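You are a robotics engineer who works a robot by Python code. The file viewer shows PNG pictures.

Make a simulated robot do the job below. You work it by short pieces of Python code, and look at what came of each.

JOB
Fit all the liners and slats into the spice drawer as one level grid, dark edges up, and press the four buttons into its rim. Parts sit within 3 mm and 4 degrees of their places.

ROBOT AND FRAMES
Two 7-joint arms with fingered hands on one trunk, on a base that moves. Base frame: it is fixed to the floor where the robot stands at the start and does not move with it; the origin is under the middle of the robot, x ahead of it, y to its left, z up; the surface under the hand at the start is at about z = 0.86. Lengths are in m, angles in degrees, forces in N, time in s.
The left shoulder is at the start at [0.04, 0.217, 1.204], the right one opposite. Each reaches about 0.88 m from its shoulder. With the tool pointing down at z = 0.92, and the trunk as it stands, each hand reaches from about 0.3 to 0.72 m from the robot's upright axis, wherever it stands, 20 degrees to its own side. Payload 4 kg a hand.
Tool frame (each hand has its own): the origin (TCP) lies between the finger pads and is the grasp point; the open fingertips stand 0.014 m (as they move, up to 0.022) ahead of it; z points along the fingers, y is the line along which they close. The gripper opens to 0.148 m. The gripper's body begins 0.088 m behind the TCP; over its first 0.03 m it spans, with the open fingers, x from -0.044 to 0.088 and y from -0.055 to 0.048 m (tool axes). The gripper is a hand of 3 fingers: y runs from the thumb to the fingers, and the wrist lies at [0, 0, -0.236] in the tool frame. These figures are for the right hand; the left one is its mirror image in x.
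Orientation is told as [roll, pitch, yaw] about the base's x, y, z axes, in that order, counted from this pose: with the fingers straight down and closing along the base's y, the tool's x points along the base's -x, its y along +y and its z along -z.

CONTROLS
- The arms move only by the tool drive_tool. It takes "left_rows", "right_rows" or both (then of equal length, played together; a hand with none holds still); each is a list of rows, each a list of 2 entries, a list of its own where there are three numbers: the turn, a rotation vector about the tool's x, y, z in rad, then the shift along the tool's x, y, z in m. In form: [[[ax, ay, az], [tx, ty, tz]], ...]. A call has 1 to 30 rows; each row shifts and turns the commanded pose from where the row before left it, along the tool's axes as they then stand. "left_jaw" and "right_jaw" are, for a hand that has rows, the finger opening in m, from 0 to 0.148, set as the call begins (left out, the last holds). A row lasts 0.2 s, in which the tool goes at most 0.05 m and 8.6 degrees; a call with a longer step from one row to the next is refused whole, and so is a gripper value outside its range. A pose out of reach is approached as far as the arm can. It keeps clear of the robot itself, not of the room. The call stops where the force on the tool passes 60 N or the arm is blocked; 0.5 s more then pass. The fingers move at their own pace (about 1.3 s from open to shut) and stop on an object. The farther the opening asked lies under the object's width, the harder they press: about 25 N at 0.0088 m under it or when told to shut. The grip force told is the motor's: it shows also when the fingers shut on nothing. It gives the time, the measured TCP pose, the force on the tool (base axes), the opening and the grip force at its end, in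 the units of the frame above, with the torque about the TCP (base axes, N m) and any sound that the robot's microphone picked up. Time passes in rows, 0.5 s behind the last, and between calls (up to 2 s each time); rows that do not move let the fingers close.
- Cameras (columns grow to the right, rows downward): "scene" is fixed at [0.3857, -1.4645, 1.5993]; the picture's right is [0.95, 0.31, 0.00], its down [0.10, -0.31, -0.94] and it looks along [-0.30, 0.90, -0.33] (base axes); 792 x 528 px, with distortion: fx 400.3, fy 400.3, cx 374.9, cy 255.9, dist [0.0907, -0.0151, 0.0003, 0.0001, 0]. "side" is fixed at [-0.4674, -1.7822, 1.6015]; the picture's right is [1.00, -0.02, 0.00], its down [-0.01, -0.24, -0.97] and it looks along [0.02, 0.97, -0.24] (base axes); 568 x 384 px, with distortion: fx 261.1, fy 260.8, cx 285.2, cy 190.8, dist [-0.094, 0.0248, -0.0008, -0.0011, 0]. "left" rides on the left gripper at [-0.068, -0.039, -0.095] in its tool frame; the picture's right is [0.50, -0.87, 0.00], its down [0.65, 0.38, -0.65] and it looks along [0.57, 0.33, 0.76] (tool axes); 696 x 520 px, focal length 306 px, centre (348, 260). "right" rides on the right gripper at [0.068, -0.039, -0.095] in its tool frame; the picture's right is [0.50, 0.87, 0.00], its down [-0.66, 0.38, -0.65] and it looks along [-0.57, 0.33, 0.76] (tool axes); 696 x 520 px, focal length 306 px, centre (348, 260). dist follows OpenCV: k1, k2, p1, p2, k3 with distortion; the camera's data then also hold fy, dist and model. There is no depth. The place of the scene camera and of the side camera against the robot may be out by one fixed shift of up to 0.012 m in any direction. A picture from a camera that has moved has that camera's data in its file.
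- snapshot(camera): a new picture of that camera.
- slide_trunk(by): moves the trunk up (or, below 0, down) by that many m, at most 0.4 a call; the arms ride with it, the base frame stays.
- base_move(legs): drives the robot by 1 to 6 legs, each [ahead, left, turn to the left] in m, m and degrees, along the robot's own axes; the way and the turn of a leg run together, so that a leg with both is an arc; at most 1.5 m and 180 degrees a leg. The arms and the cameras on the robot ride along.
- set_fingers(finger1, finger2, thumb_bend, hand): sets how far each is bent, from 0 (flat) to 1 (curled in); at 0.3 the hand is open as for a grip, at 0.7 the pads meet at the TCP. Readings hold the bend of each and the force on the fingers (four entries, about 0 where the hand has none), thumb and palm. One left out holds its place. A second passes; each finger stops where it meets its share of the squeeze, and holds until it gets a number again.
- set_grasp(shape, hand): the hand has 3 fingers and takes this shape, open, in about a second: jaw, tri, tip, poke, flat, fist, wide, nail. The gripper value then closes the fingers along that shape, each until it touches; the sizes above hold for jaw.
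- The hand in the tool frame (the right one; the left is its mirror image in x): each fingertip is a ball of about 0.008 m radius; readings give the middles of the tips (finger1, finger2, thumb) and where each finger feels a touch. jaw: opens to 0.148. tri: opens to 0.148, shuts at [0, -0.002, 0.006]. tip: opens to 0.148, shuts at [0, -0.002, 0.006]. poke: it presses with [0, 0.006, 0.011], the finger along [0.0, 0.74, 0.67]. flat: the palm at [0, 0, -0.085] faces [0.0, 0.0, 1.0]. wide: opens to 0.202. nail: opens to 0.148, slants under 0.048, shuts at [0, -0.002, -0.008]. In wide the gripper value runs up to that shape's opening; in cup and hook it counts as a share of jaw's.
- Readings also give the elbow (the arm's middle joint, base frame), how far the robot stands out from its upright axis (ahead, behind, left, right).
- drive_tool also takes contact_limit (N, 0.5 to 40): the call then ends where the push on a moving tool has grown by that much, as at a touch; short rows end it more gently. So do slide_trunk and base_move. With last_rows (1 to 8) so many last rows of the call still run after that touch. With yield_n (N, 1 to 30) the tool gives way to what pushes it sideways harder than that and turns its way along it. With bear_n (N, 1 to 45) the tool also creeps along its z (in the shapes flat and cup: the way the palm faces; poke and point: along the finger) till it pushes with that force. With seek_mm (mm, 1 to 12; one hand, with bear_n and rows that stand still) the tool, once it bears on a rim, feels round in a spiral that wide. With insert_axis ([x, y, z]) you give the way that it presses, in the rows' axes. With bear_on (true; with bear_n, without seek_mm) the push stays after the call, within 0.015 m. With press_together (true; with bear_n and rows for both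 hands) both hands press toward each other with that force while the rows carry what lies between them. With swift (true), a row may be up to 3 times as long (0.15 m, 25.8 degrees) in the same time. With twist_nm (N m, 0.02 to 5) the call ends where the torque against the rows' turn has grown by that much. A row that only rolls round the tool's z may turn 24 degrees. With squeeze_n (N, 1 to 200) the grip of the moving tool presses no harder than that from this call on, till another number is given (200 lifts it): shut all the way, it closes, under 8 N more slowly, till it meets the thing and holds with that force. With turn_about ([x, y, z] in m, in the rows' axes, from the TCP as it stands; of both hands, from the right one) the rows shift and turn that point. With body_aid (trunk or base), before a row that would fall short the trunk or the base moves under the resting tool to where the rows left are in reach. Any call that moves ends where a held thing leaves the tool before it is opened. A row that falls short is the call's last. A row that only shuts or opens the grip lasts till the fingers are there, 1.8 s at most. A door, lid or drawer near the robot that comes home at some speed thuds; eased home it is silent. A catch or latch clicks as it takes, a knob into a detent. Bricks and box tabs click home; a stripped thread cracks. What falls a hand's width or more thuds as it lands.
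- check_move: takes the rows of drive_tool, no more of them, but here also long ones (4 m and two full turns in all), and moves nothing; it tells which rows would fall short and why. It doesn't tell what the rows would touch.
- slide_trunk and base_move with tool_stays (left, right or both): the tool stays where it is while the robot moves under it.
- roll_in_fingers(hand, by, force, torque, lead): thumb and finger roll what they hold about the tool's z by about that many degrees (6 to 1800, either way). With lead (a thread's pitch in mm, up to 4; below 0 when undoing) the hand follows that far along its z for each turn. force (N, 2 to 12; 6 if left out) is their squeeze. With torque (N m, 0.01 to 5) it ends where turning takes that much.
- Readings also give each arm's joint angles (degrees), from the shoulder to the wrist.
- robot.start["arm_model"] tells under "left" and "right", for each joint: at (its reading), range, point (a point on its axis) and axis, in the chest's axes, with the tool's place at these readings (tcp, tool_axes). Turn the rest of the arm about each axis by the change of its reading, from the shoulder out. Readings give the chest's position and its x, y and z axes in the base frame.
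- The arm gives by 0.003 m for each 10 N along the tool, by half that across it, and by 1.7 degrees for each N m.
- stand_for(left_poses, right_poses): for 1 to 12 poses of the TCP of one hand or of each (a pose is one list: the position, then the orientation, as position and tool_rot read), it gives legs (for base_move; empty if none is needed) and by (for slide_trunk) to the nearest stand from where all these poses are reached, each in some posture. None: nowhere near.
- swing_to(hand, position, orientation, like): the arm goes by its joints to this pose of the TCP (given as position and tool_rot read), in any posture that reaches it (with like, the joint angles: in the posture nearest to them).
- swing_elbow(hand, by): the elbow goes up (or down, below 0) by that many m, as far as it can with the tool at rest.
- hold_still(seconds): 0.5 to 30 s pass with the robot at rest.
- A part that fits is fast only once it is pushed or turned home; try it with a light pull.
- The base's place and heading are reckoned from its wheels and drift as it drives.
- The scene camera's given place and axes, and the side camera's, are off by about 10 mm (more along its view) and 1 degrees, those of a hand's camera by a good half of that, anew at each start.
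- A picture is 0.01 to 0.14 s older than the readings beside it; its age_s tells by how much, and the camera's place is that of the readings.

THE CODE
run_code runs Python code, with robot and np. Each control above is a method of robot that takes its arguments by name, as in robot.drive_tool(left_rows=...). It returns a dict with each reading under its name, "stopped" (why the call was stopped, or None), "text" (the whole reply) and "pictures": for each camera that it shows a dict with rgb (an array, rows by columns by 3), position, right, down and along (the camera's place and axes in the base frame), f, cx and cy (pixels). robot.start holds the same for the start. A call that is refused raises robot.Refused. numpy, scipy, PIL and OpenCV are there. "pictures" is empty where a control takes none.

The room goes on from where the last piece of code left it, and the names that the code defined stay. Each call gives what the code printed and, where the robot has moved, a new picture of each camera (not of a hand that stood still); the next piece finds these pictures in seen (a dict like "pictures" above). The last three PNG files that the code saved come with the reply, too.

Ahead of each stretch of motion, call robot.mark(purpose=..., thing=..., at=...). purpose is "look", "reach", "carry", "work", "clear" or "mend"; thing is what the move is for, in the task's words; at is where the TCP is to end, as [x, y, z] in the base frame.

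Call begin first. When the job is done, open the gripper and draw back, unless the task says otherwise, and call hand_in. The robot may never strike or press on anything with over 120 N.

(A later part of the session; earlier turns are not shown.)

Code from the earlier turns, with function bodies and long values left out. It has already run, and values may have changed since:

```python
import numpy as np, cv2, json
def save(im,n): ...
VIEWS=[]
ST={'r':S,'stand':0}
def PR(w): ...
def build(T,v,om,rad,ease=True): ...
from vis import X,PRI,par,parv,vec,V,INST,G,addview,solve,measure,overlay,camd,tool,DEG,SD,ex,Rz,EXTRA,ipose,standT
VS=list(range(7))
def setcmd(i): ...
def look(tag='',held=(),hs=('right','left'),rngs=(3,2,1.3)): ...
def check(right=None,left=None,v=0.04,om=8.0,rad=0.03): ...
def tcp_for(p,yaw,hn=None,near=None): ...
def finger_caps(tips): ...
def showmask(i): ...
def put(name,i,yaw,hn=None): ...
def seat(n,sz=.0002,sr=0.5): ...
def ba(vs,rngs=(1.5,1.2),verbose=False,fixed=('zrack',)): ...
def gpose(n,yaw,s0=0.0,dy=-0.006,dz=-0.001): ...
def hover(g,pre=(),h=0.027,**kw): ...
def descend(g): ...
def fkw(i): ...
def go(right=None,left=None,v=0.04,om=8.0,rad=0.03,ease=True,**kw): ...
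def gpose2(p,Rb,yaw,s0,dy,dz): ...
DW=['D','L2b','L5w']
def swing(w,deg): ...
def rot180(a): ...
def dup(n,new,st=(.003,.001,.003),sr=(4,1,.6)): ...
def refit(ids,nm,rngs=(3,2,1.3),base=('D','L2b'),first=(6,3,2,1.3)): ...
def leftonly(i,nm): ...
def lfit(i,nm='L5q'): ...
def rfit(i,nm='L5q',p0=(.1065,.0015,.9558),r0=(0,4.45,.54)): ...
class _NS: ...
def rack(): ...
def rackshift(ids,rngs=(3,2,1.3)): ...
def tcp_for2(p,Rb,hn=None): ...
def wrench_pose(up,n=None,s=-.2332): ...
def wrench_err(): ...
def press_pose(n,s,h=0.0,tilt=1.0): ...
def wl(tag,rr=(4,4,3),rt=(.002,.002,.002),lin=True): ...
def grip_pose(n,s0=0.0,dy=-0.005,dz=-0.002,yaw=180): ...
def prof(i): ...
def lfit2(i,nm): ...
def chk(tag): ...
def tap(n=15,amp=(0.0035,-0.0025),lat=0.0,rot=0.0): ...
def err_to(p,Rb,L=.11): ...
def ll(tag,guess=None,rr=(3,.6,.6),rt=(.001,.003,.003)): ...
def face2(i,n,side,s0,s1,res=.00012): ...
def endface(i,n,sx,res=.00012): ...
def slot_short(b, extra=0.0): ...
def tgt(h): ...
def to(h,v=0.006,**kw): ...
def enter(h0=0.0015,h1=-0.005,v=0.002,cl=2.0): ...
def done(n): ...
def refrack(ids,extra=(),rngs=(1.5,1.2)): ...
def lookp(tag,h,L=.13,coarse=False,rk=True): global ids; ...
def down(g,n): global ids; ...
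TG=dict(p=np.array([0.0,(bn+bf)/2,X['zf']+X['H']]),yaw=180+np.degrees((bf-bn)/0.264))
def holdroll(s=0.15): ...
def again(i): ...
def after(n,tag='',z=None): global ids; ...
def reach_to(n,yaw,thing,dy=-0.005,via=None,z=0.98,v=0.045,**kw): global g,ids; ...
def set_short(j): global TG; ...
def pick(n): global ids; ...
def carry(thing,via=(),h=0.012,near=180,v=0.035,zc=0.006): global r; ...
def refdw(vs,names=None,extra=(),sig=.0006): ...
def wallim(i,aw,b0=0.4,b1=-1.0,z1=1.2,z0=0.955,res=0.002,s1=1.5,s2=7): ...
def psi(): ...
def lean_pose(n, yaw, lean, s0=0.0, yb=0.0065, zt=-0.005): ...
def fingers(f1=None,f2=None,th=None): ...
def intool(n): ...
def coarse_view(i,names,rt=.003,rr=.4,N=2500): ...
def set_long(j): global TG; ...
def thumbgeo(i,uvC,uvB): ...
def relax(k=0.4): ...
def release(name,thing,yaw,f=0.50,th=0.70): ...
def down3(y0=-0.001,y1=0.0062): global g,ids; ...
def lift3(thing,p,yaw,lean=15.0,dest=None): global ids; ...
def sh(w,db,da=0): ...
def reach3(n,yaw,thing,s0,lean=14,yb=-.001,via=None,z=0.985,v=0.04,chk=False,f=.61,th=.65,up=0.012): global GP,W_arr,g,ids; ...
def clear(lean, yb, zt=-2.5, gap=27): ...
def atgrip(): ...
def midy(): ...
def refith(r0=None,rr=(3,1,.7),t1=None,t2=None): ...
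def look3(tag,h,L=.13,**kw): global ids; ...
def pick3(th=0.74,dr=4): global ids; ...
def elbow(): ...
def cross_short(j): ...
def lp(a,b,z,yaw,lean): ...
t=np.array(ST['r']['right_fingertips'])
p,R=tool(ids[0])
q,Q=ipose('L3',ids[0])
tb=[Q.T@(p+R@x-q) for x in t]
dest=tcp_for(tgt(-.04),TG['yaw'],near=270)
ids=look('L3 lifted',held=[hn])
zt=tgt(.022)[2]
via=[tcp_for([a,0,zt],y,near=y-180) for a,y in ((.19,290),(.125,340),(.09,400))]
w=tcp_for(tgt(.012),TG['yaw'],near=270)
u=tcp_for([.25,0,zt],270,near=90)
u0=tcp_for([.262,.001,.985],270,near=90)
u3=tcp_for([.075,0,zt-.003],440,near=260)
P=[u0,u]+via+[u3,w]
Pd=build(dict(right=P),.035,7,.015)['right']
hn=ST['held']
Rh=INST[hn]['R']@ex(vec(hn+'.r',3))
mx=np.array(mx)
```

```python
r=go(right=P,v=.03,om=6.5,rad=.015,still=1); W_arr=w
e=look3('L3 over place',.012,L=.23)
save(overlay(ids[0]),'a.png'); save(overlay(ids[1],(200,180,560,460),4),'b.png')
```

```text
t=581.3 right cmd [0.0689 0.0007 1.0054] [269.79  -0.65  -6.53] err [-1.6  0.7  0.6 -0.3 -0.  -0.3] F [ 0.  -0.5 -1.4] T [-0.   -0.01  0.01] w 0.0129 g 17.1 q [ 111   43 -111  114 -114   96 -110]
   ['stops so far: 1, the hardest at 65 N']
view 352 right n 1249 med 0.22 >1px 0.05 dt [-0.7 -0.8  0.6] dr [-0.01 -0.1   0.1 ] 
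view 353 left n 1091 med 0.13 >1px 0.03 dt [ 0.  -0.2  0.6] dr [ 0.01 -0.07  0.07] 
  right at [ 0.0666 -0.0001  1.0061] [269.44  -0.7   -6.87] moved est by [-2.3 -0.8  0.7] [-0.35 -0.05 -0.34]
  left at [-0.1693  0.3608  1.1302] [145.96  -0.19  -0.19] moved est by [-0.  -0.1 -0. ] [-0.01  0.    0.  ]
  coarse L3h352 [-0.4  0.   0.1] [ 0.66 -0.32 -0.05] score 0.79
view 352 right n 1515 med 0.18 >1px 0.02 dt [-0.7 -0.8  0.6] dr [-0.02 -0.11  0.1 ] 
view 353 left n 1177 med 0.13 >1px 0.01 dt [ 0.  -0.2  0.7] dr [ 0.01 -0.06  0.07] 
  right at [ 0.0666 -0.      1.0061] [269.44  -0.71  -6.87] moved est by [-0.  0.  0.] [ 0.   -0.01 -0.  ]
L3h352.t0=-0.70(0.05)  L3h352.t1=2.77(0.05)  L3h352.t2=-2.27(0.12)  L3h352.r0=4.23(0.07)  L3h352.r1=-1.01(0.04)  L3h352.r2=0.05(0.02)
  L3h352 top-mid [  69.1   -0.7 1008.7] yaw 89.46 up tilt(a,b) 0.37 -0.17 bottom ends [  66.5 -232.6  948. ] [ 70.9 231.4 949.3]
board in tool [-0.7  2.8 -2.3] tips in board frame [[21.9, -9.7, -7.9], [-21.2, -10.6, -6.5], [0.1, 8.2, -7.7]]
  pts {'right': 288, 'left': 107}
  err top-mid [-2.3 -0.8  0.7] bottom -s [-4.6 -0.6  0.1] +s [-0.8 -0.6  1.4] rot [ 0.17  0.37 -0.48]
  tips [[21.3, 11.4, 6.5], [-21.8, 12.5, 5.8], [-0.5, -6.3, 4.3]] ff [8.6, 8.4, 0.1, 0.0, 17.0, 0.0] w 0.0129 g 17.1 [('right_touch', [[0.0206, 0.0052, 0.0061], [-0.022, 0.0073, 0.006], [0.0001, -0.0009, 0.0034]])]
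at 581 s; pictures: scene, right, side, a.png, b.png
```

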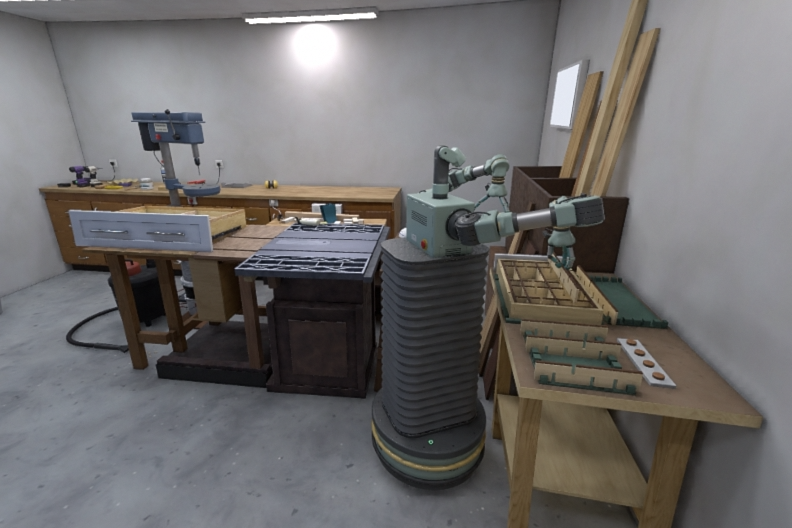

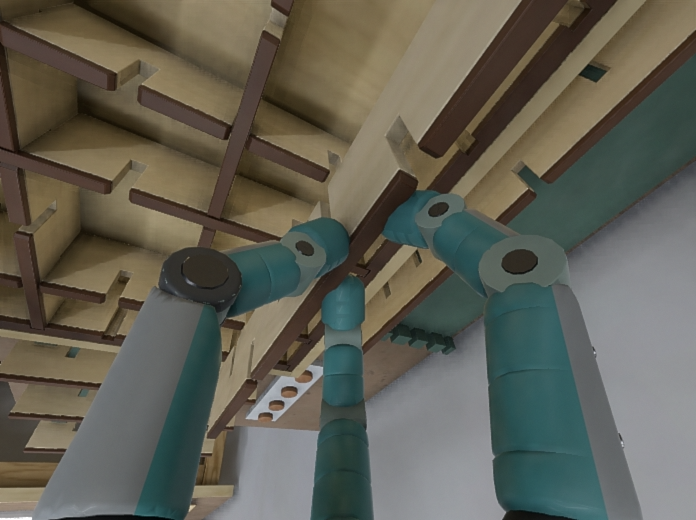

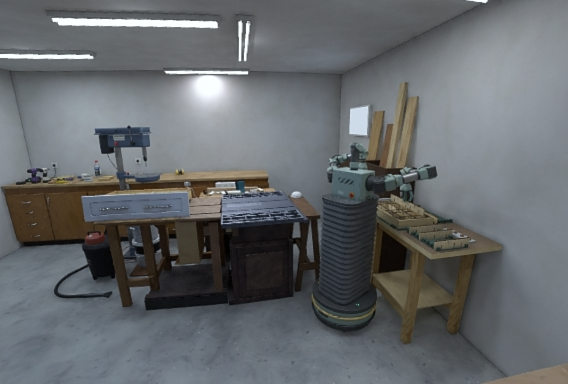

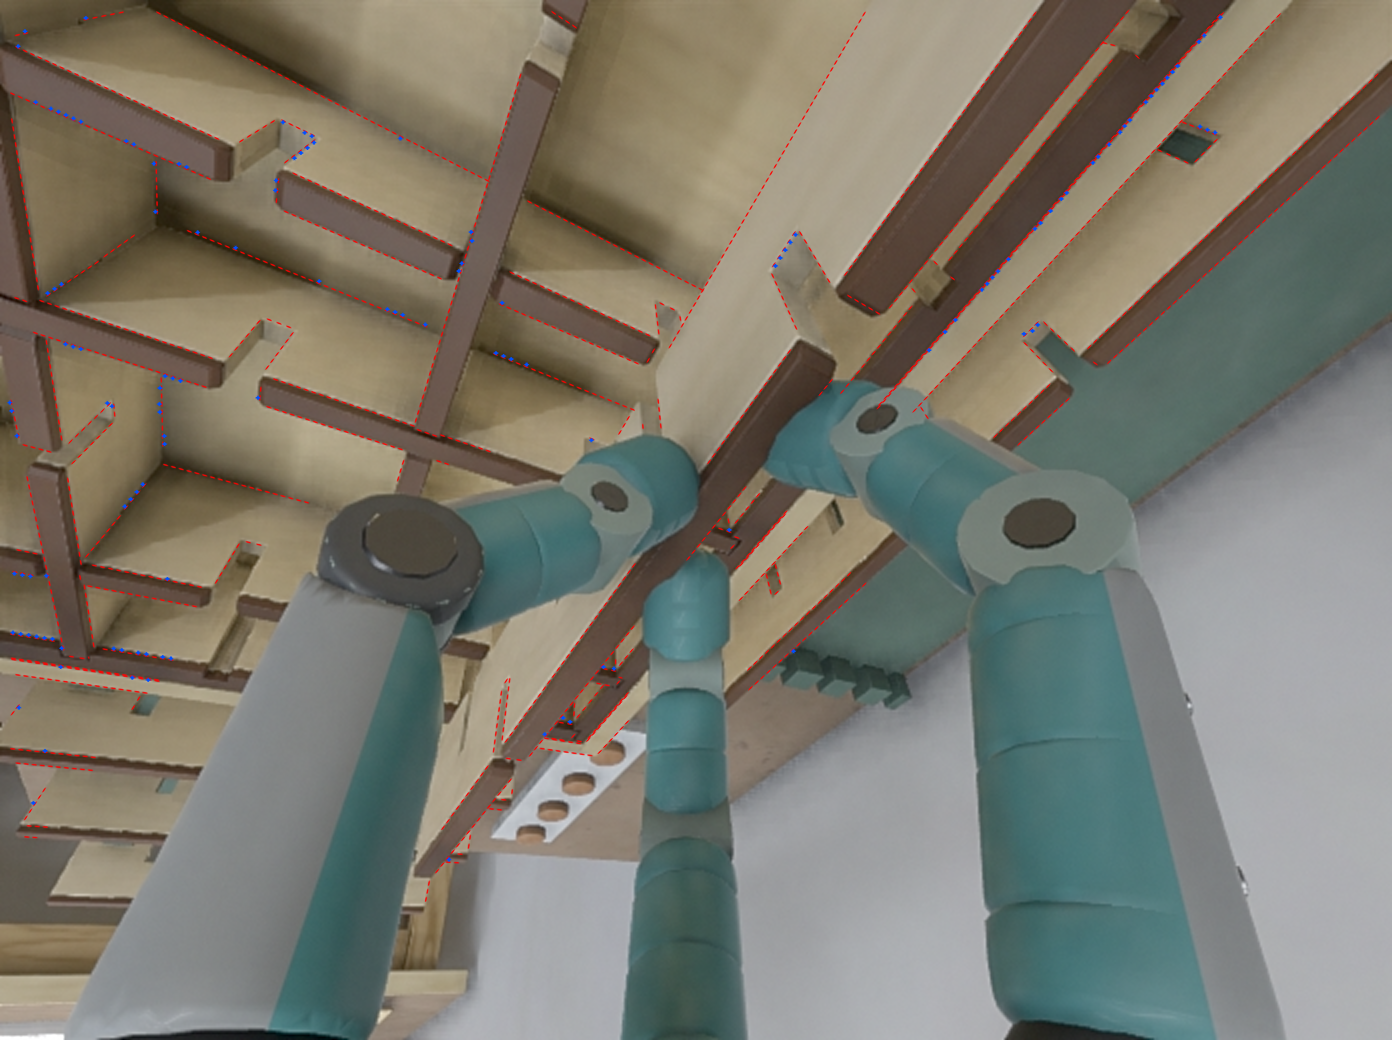

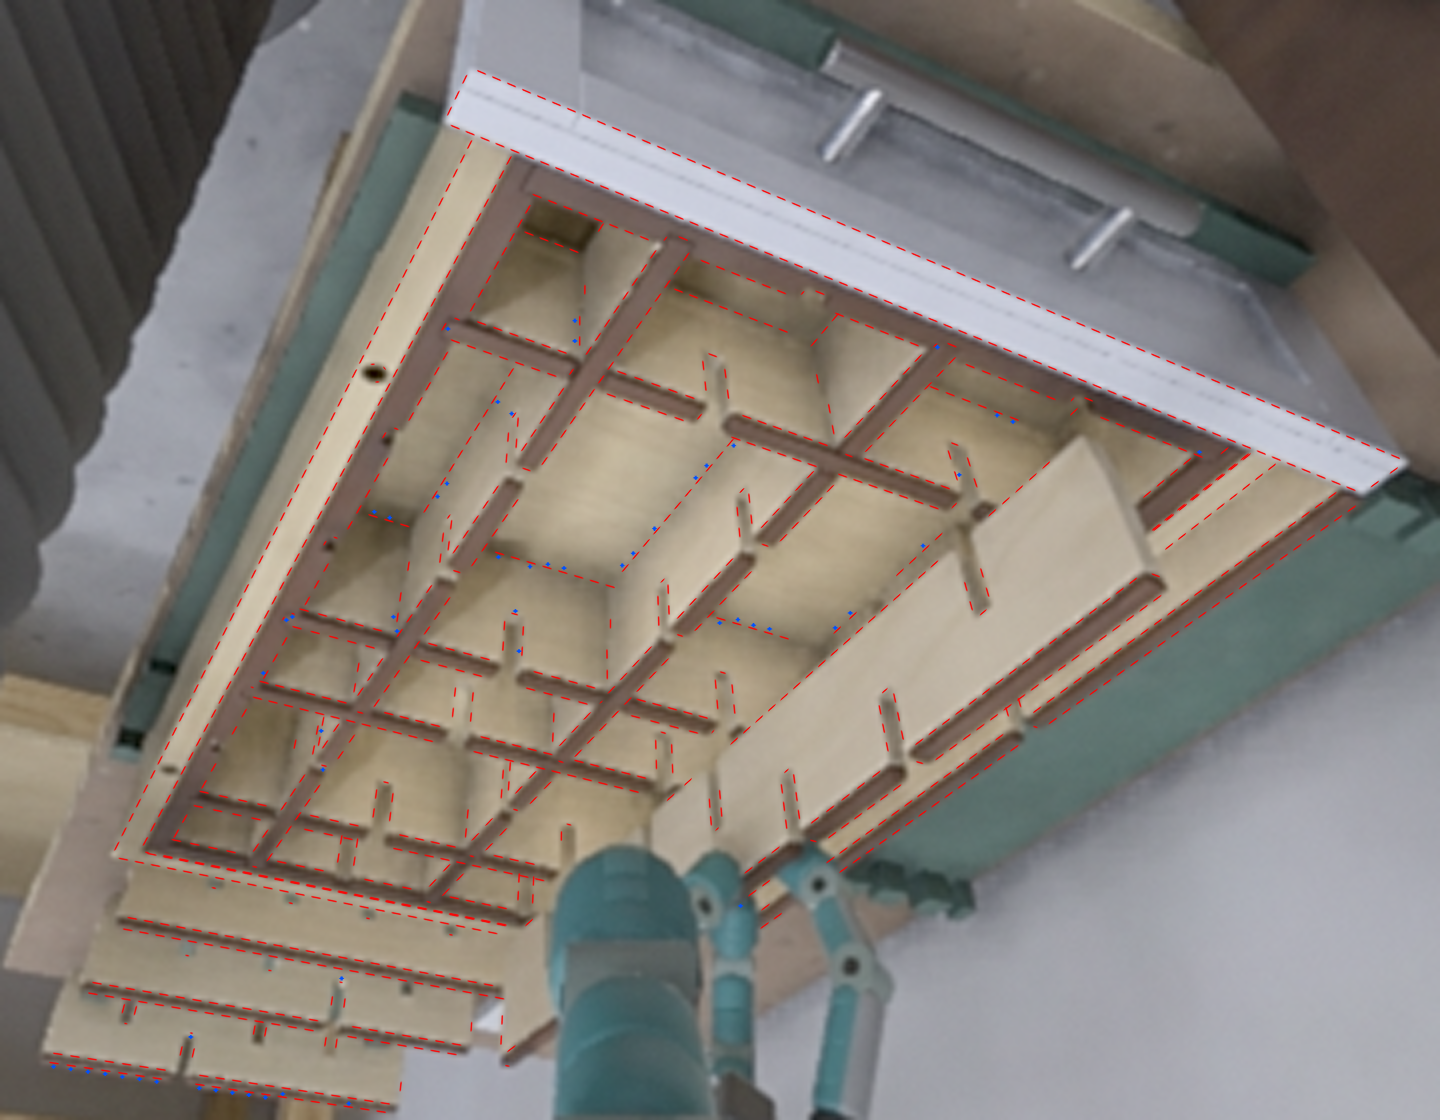

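```python
refdw([352,353,342,343,350,351,344,330,326,322],names=['s2b','s4b','s6b','s9b','L6b','L4b','s3b','s7b'],extra=[ST['held']],sig=.0005)
def cross_long(j):
    s=X['ga%d'%j]; i=VS[-1]
    for n,k in (('s3b',None),('s2b',0),('s1b',1),('s5b',5),('s9b',2),('s4b',3),('s6b',6),('s7b',None)):
        if n in DW:
            p,R=ipose(n,i); q=p+R@[s,0,-.03]; print(n,((p+R@[s,0,0])*1e3).round(2),(q*1e3).round(2),'' if k is None else 'b offset %.2f'%((q[1]-X['gb%d'%k])*1e3))
cross_long(0); set_long(0); setcmd(ids[0]); err_to(tgt(.012),Rz(TG['yaw']*DEG),L=.23)
```

```text
view 352 right n 1579 med 0.17 >1px 0.02 dt [-0.6 -0.8  0.5] dr [-0.02 -0.08  0.09] 
view 353 left n 1171 med 0.13 >1px 0.01 dt [ 0.1 -0.1  0.8] dr [ 0.02 -0.05  0.06] 
view 342 right n 1532 med 0.27 >1px 0.02 dt [0.5 1.6 0. ] dr [-0.08 -0.16 -0.02] 
view 343 left n 1262 med 0.13 >1px 0.01 dt [0.2 0.5 0.1] dr [ 0.09 -0.    0.02] 
view 350 right n 1014 med 0.23 >1px 0.01 dt [-0.9  1.1  0.8] dr [ 0.06 -0.    0.06] 
view 351 left n 1430 med 0.14 >1px 0.01 dt [-0.  -0.2  0.7] dr [ 0.01 -0.08  0.07] 
view 344 right n 1039 med 0.23 >1px 0.01 dt [-0.6  0.1 -0.5] dr [0.02 0.05 0.09] 
view 330 right n 950 med 0.21 >1px 0.02 dt [-0.2  0.3  0.4] dr [-0.02 -0.03 -0.14] 
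view 326 right n 894 med 0.32 >1px 0.04 dt [-0.2  0.7  0.4] dr [ 0.   -0.18 -0.01] 
view 322 right n 1515 med 0.28 >1px 0.03 dt [-0.1  0.5  0.6] dr [ 0.04  0.05 -0.11] 
  s2b [  -0.71 -175.38  935.32] [0.36 0.03 0.23] change [-0.11 -0.2  -0.04] [-0.78  0.01  0.07] sd [np.float64(0.06), np.float64(0.06)]
  s4b [ -0.73  -7.44 935.34] [0.09 0.02 0.2 ] change [ 0.1  -0.02 -0.1 ] [-0.12  0.04  0.08] sd [np.float64(0.05), np.float64(0.04)]
  s6b [ -0.35 168.26 935.35] [ 0.72 -0.02  0.18] change [0.33 0.1  0.07] [-0.28 -0.02  0.03] sd [np.float64(0.06), np.float64(0.07)]
  s9b [ -0.4  -67.38 935.38] [ 0.31  0.   -0.13] change [-0.12 -0.04 -0.04] [1.42 0.   0.05] sd [np.float64(0.05), np.float64(0.04)]
  L6b [ 15.75   0.85 935.4 ] [-0.46  0.04 -0.12] change [ 0.16 -0.02 -0.13] [0.42 0.04 0.  ] sd [np.float64(0.03), np.float64(0.04)]
  L4b [-82.01   0.63 935.5 ] [-0.12 -0.01 -0.01] change [ 0.09  0.04 -0.18] [ 0.16  0.03 -0.03] sd [np.float64(0.03), np.float64(0.06)]
  s3b [  -0.75 -233.7   935.32] [ 0.49  0.   -0.03] change [ 0.13  0.14 -0.16] [ 0.79 -0.   -0.02] sd [np.float64(0.06), np.float64(0.03)]
  s7b [ -0.27 233.62 935.32] [-1.29 -0.02  0.06] change [ 0.1  -0.23 -0.2 ] [-1.34 -0.01 -0.03] sd [np.float64(0.1), np.float64(0.07)]
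s3b [  71.25 -233.74  935.32] [  71.25 -234.    905.33] 
s2b [  71.28 -175.09  935.35] [  71.3  -175.28  905.35] b offset 0.51
s9b [ 71.6  -67.53 935.38] [ 71.6  -67.7  905.38] b offset 0.24
s4b [ 71.27  -7.19 935.37] [ 71.27  -7.23 905.37] b offset 0.76
s6b [ 71.65 168.49 935.33] [ 71.64 168.11 905.33] b offset 0.30
s7b [ 71.73 233.69 935.29] [ 71.71 234.37 905.3 ] 
target {'p': array([ 0.0715, -0.    ,  0.9355]), 'yaw': np.float64(89.94203817822779)} 0.07125438327603738 0.07172681197842447
  right at [ 0.0668 -0.      1.006 ] [269.43  -0.72  -6.84] moved est by [ 0.2  0.  -0.1] [-0.01 -0.01  0.03]
  err top-mid [-2.3 -0.7  0.7] bottom -s [-4.7 -0.5 -0. ] +s [-0.7 -0.5  1.3] rot [ 0.17  0.41 -0.49]
at 581 s; pictures: none, as the robot has not moved
```

```python
TG['p'][1]=0.0004; relax(0.3); r=to(.003,v=.005); e=look3('L3 at 3',.003,L=.23)
```

```text
t=582.5 right cmd [0.069  0.0011 0.9963] [269.93  -0.82  -7.26] err [ 0.5 -0.3 -1.5 -0.1  0.2  0.5] F [-0.5 -0.4 -1.5] T [ 0.01 -0.    0.01] w 0.0129 g 17.2 q [ 110   43 -111  114 -115   95 -110]
   ['stops so far: 1, the hardest at 65 N']
view 354 right n 1255 med 0.21 >1px 0.03 dt [0.5 0.1 0.9] dr [-0.01 -0.03  0.08] 
view 355 left n 1070 med 0.13 >1px 0.02 dt [ 0.1 -0.1  0.7] dr [ 0.01 -0.07  0.06] 
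  right at [0.0688 0.0006 0.9959] [269.95  -0.7   -6.77] moved est by [-0.3 -0.5 -0.5] [0.02 0.13 0.49]
  left at [-0.1692  0.3608  1.1303] [145.96  -0.19  -0.18] moved est by [0. 0. 0.] [-0.01  0.    0.  ]
  coarse L3h354 [-0.4  0.3  0. ] [ 0.    0.17 -0.06] score 0.76
view 354 right n 1537 med 0.18 >1px 0.02 dt [0.5 0.1 0.9] dr [-0.02 -0.04  0.09] 
view 355 left n 1162 med 0.13 >1px 0.01 dt [ 0.1 -0.   0.8] dr [ 0.02 -0.05  0.06] 
  right at [0.0687 0.0006 0.9959] [269.95  -0.7   -6.79] moved est by [-0.  0. -0.] [ 0.   -0.01 -0.01]
L3h354.t0=-0.69(0.05)  L3h354.t1=2.75(0.05)  L3h354.t2=-2.31(0.13)  L3h354.r0=4.23(0.07)  L3h354.r1=-0.99(0.04)  L3h354.r2=0.04(0.03)
  L3h354 top-mid [ 71.2  -0.1 998.5] yaw 89.96 up tilt(a,b) 0.47 -0.09 bottom ends [  70.6 -232.   938.1] [ 70.9 232.  938.9]
board in tool [-0.7  2.8 -2.3] tips in board frame [[22.6, -11.1, -8.9], [-21.2, -10.7, -6.5], [0.1, 8.1, -7.7]]
  pts {'right': 292, 'left': 105}
  err top-mid [-0.3 -0.5 -0.4] bottom -s [-0.7 -0.4 -0.8] +s [-0.9 -0.4 -0.1] rot [0.09 0.47 0.02]
  tips [[22.0, 12.7, 7.6], [-21.8, 12.5, 5.8], [-0.5, -6.3, 4.3]] ff [8.7, 8.5, 0.0, 0.1, 16.9, 0.0] w 0.0129 g 17.2 [('right_touch', [[0.0211, 0.0056, 0.0056], [-0.0213, 0.0069, 0.0063], [0.0001, 0.0, 0.003]])]
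at 582 s; pictures: scene, right, side
```

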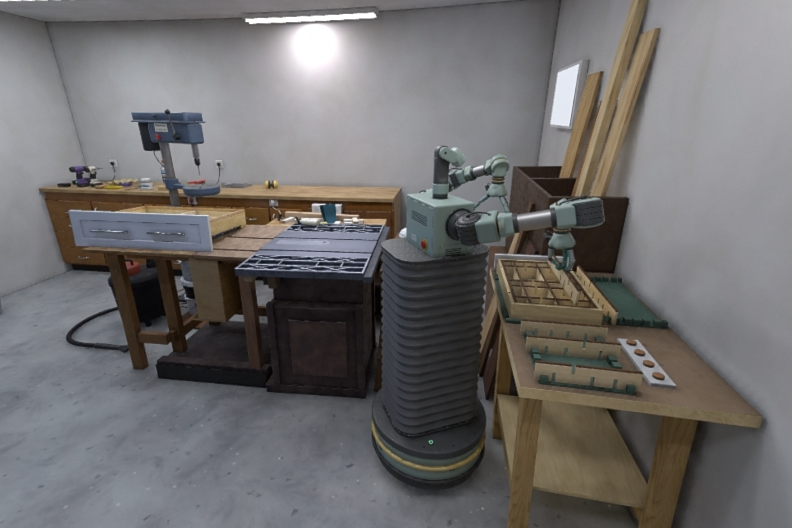

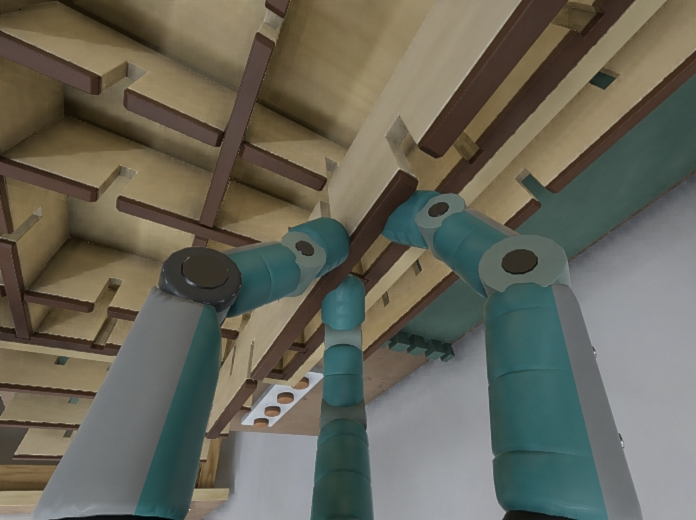

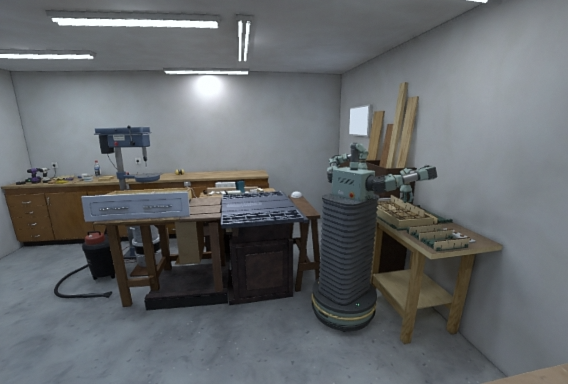

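```python
r=enter(h0=.0015,h1=-.004,v=.0015); e=look3('L3 entered',-.004,L=.23)
```

```text
t=584.2 right cmd [0.0691 0.0011 0.9893] [269.94  -0.8   -7.25] err [ 0.1 -0.7 -0.4  0.1 -0.3 -0. ] F [-0.7  0.3 -1.5] T [ 0.01 -0.01  0.  ] w 0.0129 g 17.0 q [ 109   42 -112  114 -116   94 -110]
   ['stops so far: 1, the hardest at 65 N']
view 356 right n 1230 med 0.24 >1px 0.03 dt [0.9 0.5 0.2] dr [-0.    0.02  0.01] 
view 357 left n 1096 med 0.13 >1px 0.03 dt [ 0.1 -0.2  0.7] dr [ 0.01 -0.06  0.07] 
  right at [0.0697 0.0008 0.9895] [269.99  -1.13  -7.29] moved est by [ 0.6 -0.3  0.2] [ 0.06 -0.33 -0.04]
  left at [-0.1692  0.3609  1.1302] [145.97  -0.2   -0.17] moved est by [ 0.   0.1 -0. ] [ 0.01 -0.    0.01]
  coarse L3h356 [-0.6 -0.2 -0.8] [ 0.4  -0.08  0.07] score 0.76
view 356 right n 1499 med 0.19 >1px 0.02 dt [0.9 0.5 0.2] dr [-0.01  0.01  0.01] 
view 357 left n 1188 med 0.13 >1px 0.01 dt [ 0.1 -0.1  0.9] dr [ 0.02 -0.05  0.07] 
  right at [0.0697 0.0008 0.9895] [269.99  -1.14  -7.3 ] moved est by [-0. -0. -0.] [ 0.   -0.01 -0.01]
L3h356.t0=-0.70(0.05)  L3h356.t1=2.79(0.06)  L3h356.t2=-2.26(0.13)  L3h356.r0=4.40(0.07)  L3h356.r1=-1.03(0.05)  L3h356.r2=0.10(0.03)
  L3h356 top-mid [ 72.1   0.1 992.1] yaw 90.03 up tilt(a,b) 0.13 0.30 bottom ends [  72.1 -232.2  933.4] [ 71.9 231.8 930.9]
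board in tool [-0.7  2.8 -2.3] tips in board frame [[22.6, -11.2, -8.8], [-21.2, -10.6, -6.4], [0.1, 8.2, -7.7]]
  pts {'right': 291, 'left': 107}
  err top-mid [ 0.6 -0.3  0.2] bottom -s [ 0.9 -0.6  1.4] +s [ 0.1 -0.6 -1. ] rot [-0.3   0.13  0.09]
  tips [[22.0, 12.7, 7.6], [-21.8, 12.5, 5.8], [-0.5, -6.3, 4.3]] ff [8.7, 8.4, 0.0, 0.1, 17.0, 0.1] w 0.0129 g 17.0 [('right_touch', [[0.0212, 0.0062, 0.0064], [-0.022, 0.0067, 0.0061], [-0.0002, -0.0007, 0.004]])]
at 584 s; pictures: scene, right, side
```

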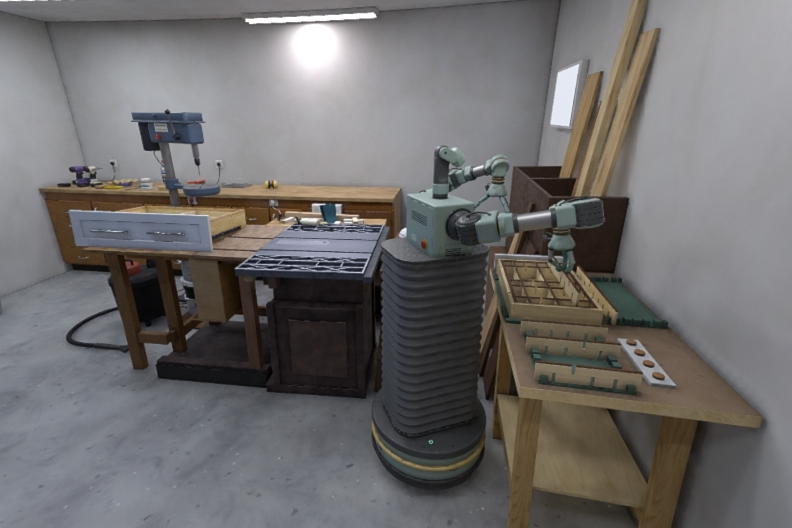

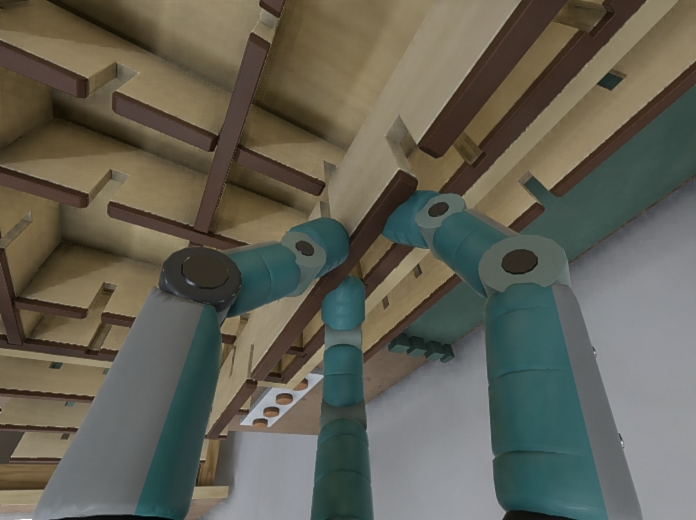

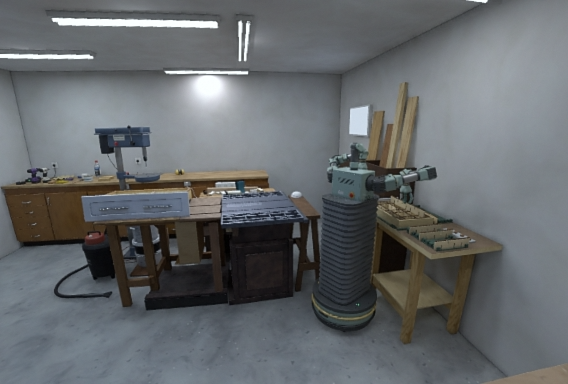

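```python
r=to(-.026,v=.007,contact_limit=4); e=look3('L3 before mesh',-.026,L=.23)
if not r['stopped'] and np.abs(e[:,1]).max()<1.3 and abs(e[0,2]-e[1,2])<5:
    r=to(-.035,v=.002,contact_limit=3); e=look3('L3 meshing',-.035,L=.23)
```

```text
t=585.9 right cmd [0.069  0.0011 0.9673] [269.88  -0.85  -7.42] err [-1.3 -0.1 -0.4  0.   0.3 -0.2] F [ 0.5  0.2 -0.5] T [0.   0.01 0.02] w 0.0129 g 17.1 q [ 106   43 -112  115 -119   92 -107]
   ['stops so far: 1, the hardest at 65 N']
view 358 right n 1221 med 0.31 >1px 0.07 dt [1.  1.6 0.2] dr [-0.09  0.06  0.14] 
view 359 left n 1156 med 0.13 >1px 0.02 dt [ 0.  -0.3  0.6] dr [ 0.01 -0.06  0.07] 
  right at [0.0684 0.0011 0.9673] [269.93  -0.6   -7.66] moved est by [-0.7  0.  -0. ] [ 0.05  0.25 -0.23]
  left at [-0.1692  0.3606  1.1302] [145.97  -0.19  -0.18] moved est by [ 0.  -0.3  0. ] [-0.  0. -0.]
  coarse L3h358 [-0.4  0.3 -0.1] [-0.51 -0.08  0.08] score 0.72
view 358 right n 1468 med 0.23 >1px 0.03 dt [1.  1.6 0.2] dr [-0.08  0.04  0.15] 
view 359 left n 1240 med 0.14 >1px 0.01 dt [ 0.1 -0.2  0.8] dr [ 0.01 -0.05  0.06] 
  right at [0.0683 0.0011 0.9673] [269.94  -0.59  -7.68] moved est by [-0. -0. -0.] [ 0.01  0.01 -0.03]
L3h358.t0=-0.70(0.06)  L3h358.t1=2.73(0.06)  L3h358.t2=-2.34(0.14)  L3h358.r0=3.88(0.08)  L3h358.r1=-0.99(0.05)  L3h358.r2=0.13(0.03)
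  L3h358 top-mid [ 70.7   0.4 970. ] yaw 90.06 up tilt(a,b) -0.78 -0.21 bottom ends [  71.8 -231.4  909.1] [ 71.3 232.6 910.8]
board in tool [-0.7  2.7 -2.3] tips in board frame [[22.6, -11.1, -9.0], [-21.2, -10.6, -6.6], [0.1, 8.2, -7.7]]
  pts {'right': 280, 'left': 93}
  err top-mid [-0.8  0.   0.1] bottom -s [ 0.5  0.2 -0.8] +s [-0.4  0.2  0.9] rot [ 0.21 -0.78  0.11]
  tips [[22.0, 12.7, 7.6], [-21.8, 12.5, 5.8], [-0.5, -6.3, 4.3]] ff [8.6, 8.5, 0.1, 0.0, 16.7, 0.0] w 0.0129 g 17.1 [('right_touch', [[0.0216, 0.0063, 0.0061], [-0.0217, 0.0074, 0.006], [-0.0001, -0.001, 0.0046]])]
t=587.7 right cmd [0.0691 0.0011 0.9583] [269.85  -0.81  -6.9 ] err [ 1.2 -0.6 -0.8  0.   0.3 -0.2] F [-0.2  0.9 -1.4] T [ 0.02  0.02 -0.05] w 0.0129 g 17.1 q [ 105   43 -112  114 -119   91 -107]
   ['stops so far: 1, the hardest at 65 N']
view 360 right n 1146 med 0.32 >1px 0.06 dt [0.8 1.  0.4] dr [-0.09 -0.03  0.01] 
view 361 left n 1167 med 0.13 >1px 0.02 dt [ 0.1 -0.2  0.5] dr [ 0.   -0.07  0.05] 
  right at [0.0699 0.001  0.9582] [269.96  -0.69  -7.04] moved est by [ 0.9 -0.1 -0.1] [ 0.12  0.12 -0.14]
  left at [-0.1693  0.3609  1.1301] [145.95  -0.2   -0.19] moved est by [-0.1  0.3 -0.1] [-0.02 -0.01 -0.01]
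  coarse L3h360 [-0.2  0.4 -0. ] [ 0.85 -0.38  0.01] score 0.70
view 360 right n 1399 med 0.25 >1px 0.02 dt [0.8 1.  0.4] dr [-0.09 -0.06  0.02] 
view 361 left n 1234 med 0.13 >1px 0.01 dt [ 0.1 -0.2  0.6] dr [ 0.01 -0.06  0.05] 
  right at [0.0699 0.001  0.9582] [269.97  -0.68  -7.07] moved est by [-0. -0. -0.] [ 0.    0.   -0.03]
L3h360.t0=-0.69(0.06)  L3h360.t1=2.75(0.06)  L3h360.t2=-2.38(0.15)  L3h360.r0=4.79(0.08)  L3h360.r1=-1.29(0.05)  L3h360.r2=0.08(0.03)
  L3h360 top-mid [ 72.4   0.3 960.9] yaw 90.03 up tilt(a,b) 0.74 -0.41 bottom ends [  71.7 -231.2  899.2] [ 71.5 232.7 902.6]
board in tool [-0.7  2.7 -2.4] tips in board frame [[22.5, -11.3, -9.0], [-21.3, -10.7, -6.4], [0.1, 8.1, -7.8]]
  pts {'right': 283, 'left': 86}
  err top-mid [ 0.9 -0.1 -0. ] bottom -s [ 0.4  0.4 -1.7] +s [-0.2  0.3  1.6] rot [0.41 0.74 0.09]
  tips [[22.0, 12.7, 7.6], [-21.8, 12.5, 5.8], [-0.5, -6.3, 4.3]] ff [8.5, 8.4, 0.1, 0.1, 17.4, 0.0] w 0.0129 g 17.1 [('right_touch', [[0.0208, 0.0056, 0.0051], [-0.0211, 0.0068, 0.0063], [-0.0005, -0.0014, 0.0036]])]
at 588 s; pictures: scene, right, side
```

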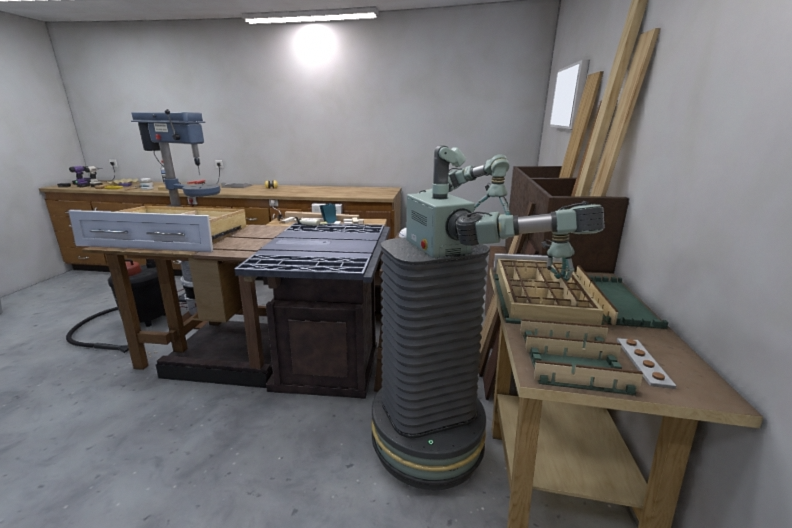

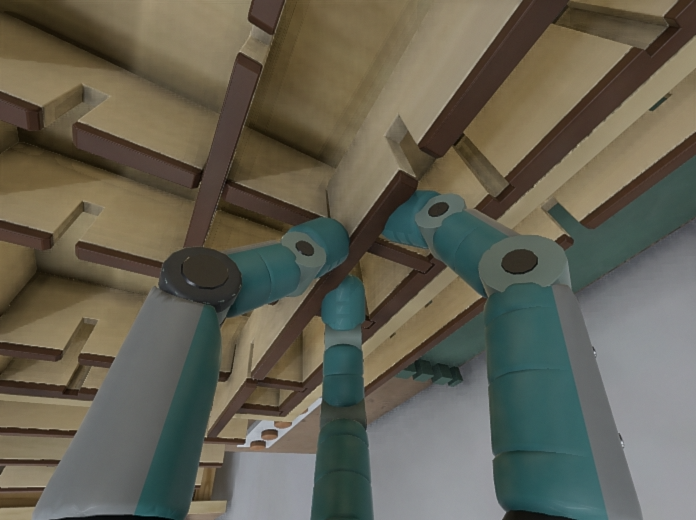

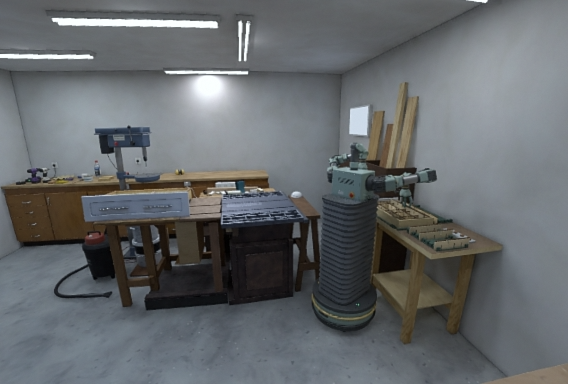

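```python
r=to(-.0415,v=.003,contact_limit=3); e=look3('L3 low',-.0415,L=.23)
if not r['stopped'] and abs(e[0,2]-e[1,2])<4:
    release('L3b','long slat',90,f=.595,th=.655)
```

```text
t=589.2 right cmd [0.0691 0.001  0.9517] [269.9   -1.1   -7.81] err [ 0.2 -0.2 -0.4  0.1  0.2  0.3] F [ 0.6  0.2 -1.1] T [ 0.    0.01 -0.02] w 0.0129 g 17.3 q [ 104   42 -113  114 -120   91 -106]
   ['stops so far: 1, the hardest at 65 N']
view 362 right n 1110 med 0.35 >1px 0.06 dt [-0.1 -0.1  1.4] dr [-0.11 -0.06 -0.09] 
view 363 left n 1161 med 0.14 >1px 0.02 dt [ 0.2 -0.2  0.7] dr [ 0.01 -0.05  0.07] 
  right at [0.0697 0.0009 0.9507] [269.97  -1.11  -7.53] moved est by [ 0.6 -0.1 -1. ] [ 0.07 -0.    0.28]
  left at [-0.1692  0.361   1.1302] [145.96  -0.2   -0.17] moved est by [0.1 0.1 0.1] [0.01 0.   0.03]
  coarse L3h362 [-0.1  0.3  0.4] [ 0.27 -0.27 -0.  ] score 0.70
view 362 right n 1366 med 0.28 >1px 0.04 dt [-0.1 -0.1  1.4] dr [-0.1  -0.07 -0.09] 
view 363 left n 1229 med 0.13 >1px 0.01 dt [ 0.2 -0.1  0.7] dr [ 0.01 -0.04  0.06] 
  right at [0.0697 0.0009 0.9507] [269.97  -1.1   -7.55] moved est by [-0.  -0.   0.1] [ 0.    0.   -0.02]
L3h362.t0=-0.68(0.06)  L3h362.t1=2.81(0.07)  L3h362.t2=-2.20(0.16)  L3h362.r0=4.89(0.07)  L3h362.r1=-1.39(0.05)  L3h362.r2=0.08(0.03)
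  L3h362 top-mid [ 72.2   0.3 953.3] yaw 90.01 up tilt(a,b) 0.37 -0.09 bottom ends [  71.8 -231.6  892.9] [ 71.8 232.4 893.7]
board in tool [-0.7  2.8 -2.2] tips in board frame [[22.5, -11.2, -8.8], [-21.3, -10.7, -6.2], [0.0, 8.1, -7.7]]
  pts {'right': 270, 'left': 84}
  err top-mid [ 0.7 -0.1 -1.1] bottom -s [ 0.6 -0.  -1.5] +s [ 0.1 -0.  -0.7] rot [0.09 0.37 0.07]
  tips [[22.0, 12.7, 7.6], [-21.8, 12.5, 5.8], [-0.5, -6.3, 4.3]] ff [8.6, 8.4, 0.1, 0.0, 17.3, 0.1] w 0.0129 g 17.3 [('right_touch', [[0.0215, 0.0065, 0.0056], [-0.0216, 0.007, 0.0052], [0.0005, -0.0021, 0.0042]])]
t=590.3 None bend [0.59, 0.58, 0.65] fingers F [ 0.6  0.3 -0.1] T [0.02 0.04 0.02]
  tips [[24.8, 13.8, 6.5], [-24.4, 15.0, 5.3], [0.0, -16.9, 6.4]] ff [0.1, 0.0, 0.1, 0.0, 0.0, 0.1] w 0.0247 g 0.2 []
[]
view 364 right n 1152 med 0.36 >1px 0.05 dt [ 0.  -0.1  1.3] dr [-0.13 -0.05 -0.09] 
view 365 left n 1185 med 0.14 >1px 0.03 dt [ 0.1 -0.2  0.6] dr [ 0.   -0.05  0.07] 
  right at [0.0701 0.0006 0.9511] [269.95  -1.13  -7.53] moved est by [ 0.4 -0.3  0.4] [-0.02 -0.03  0.01]
  left at [-0.1693  0.3609  1.1301] [145.98  -0.21  -0.17] moved est by [-0.1 -0.1 -0.1] [ 0.01 -0.   -0.  ]
view 364 right n 1401 med 0.28 >1px 0.04 dt [ 0.  -0.1  1.3] dr [-0.13 -0.06 -0.09] 
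view 365 left n 1225 med 0.14 >1px 0.01 dt [ 0.1 -0.2  0.6] dr [ 0.   -0.05  0.07] 
  L3b top-mid [ 71.5   0.3 935.3] yaw 89.98 up tilt(a,b) -0.05 0.02 bottom ends [  71.5 -231.7  875.3] [ 71.7 232.3 875.2]
  pts {'right': 272, 'left': 64}
at 590 s; pictures: scene, right, side, a.png, b.png
```

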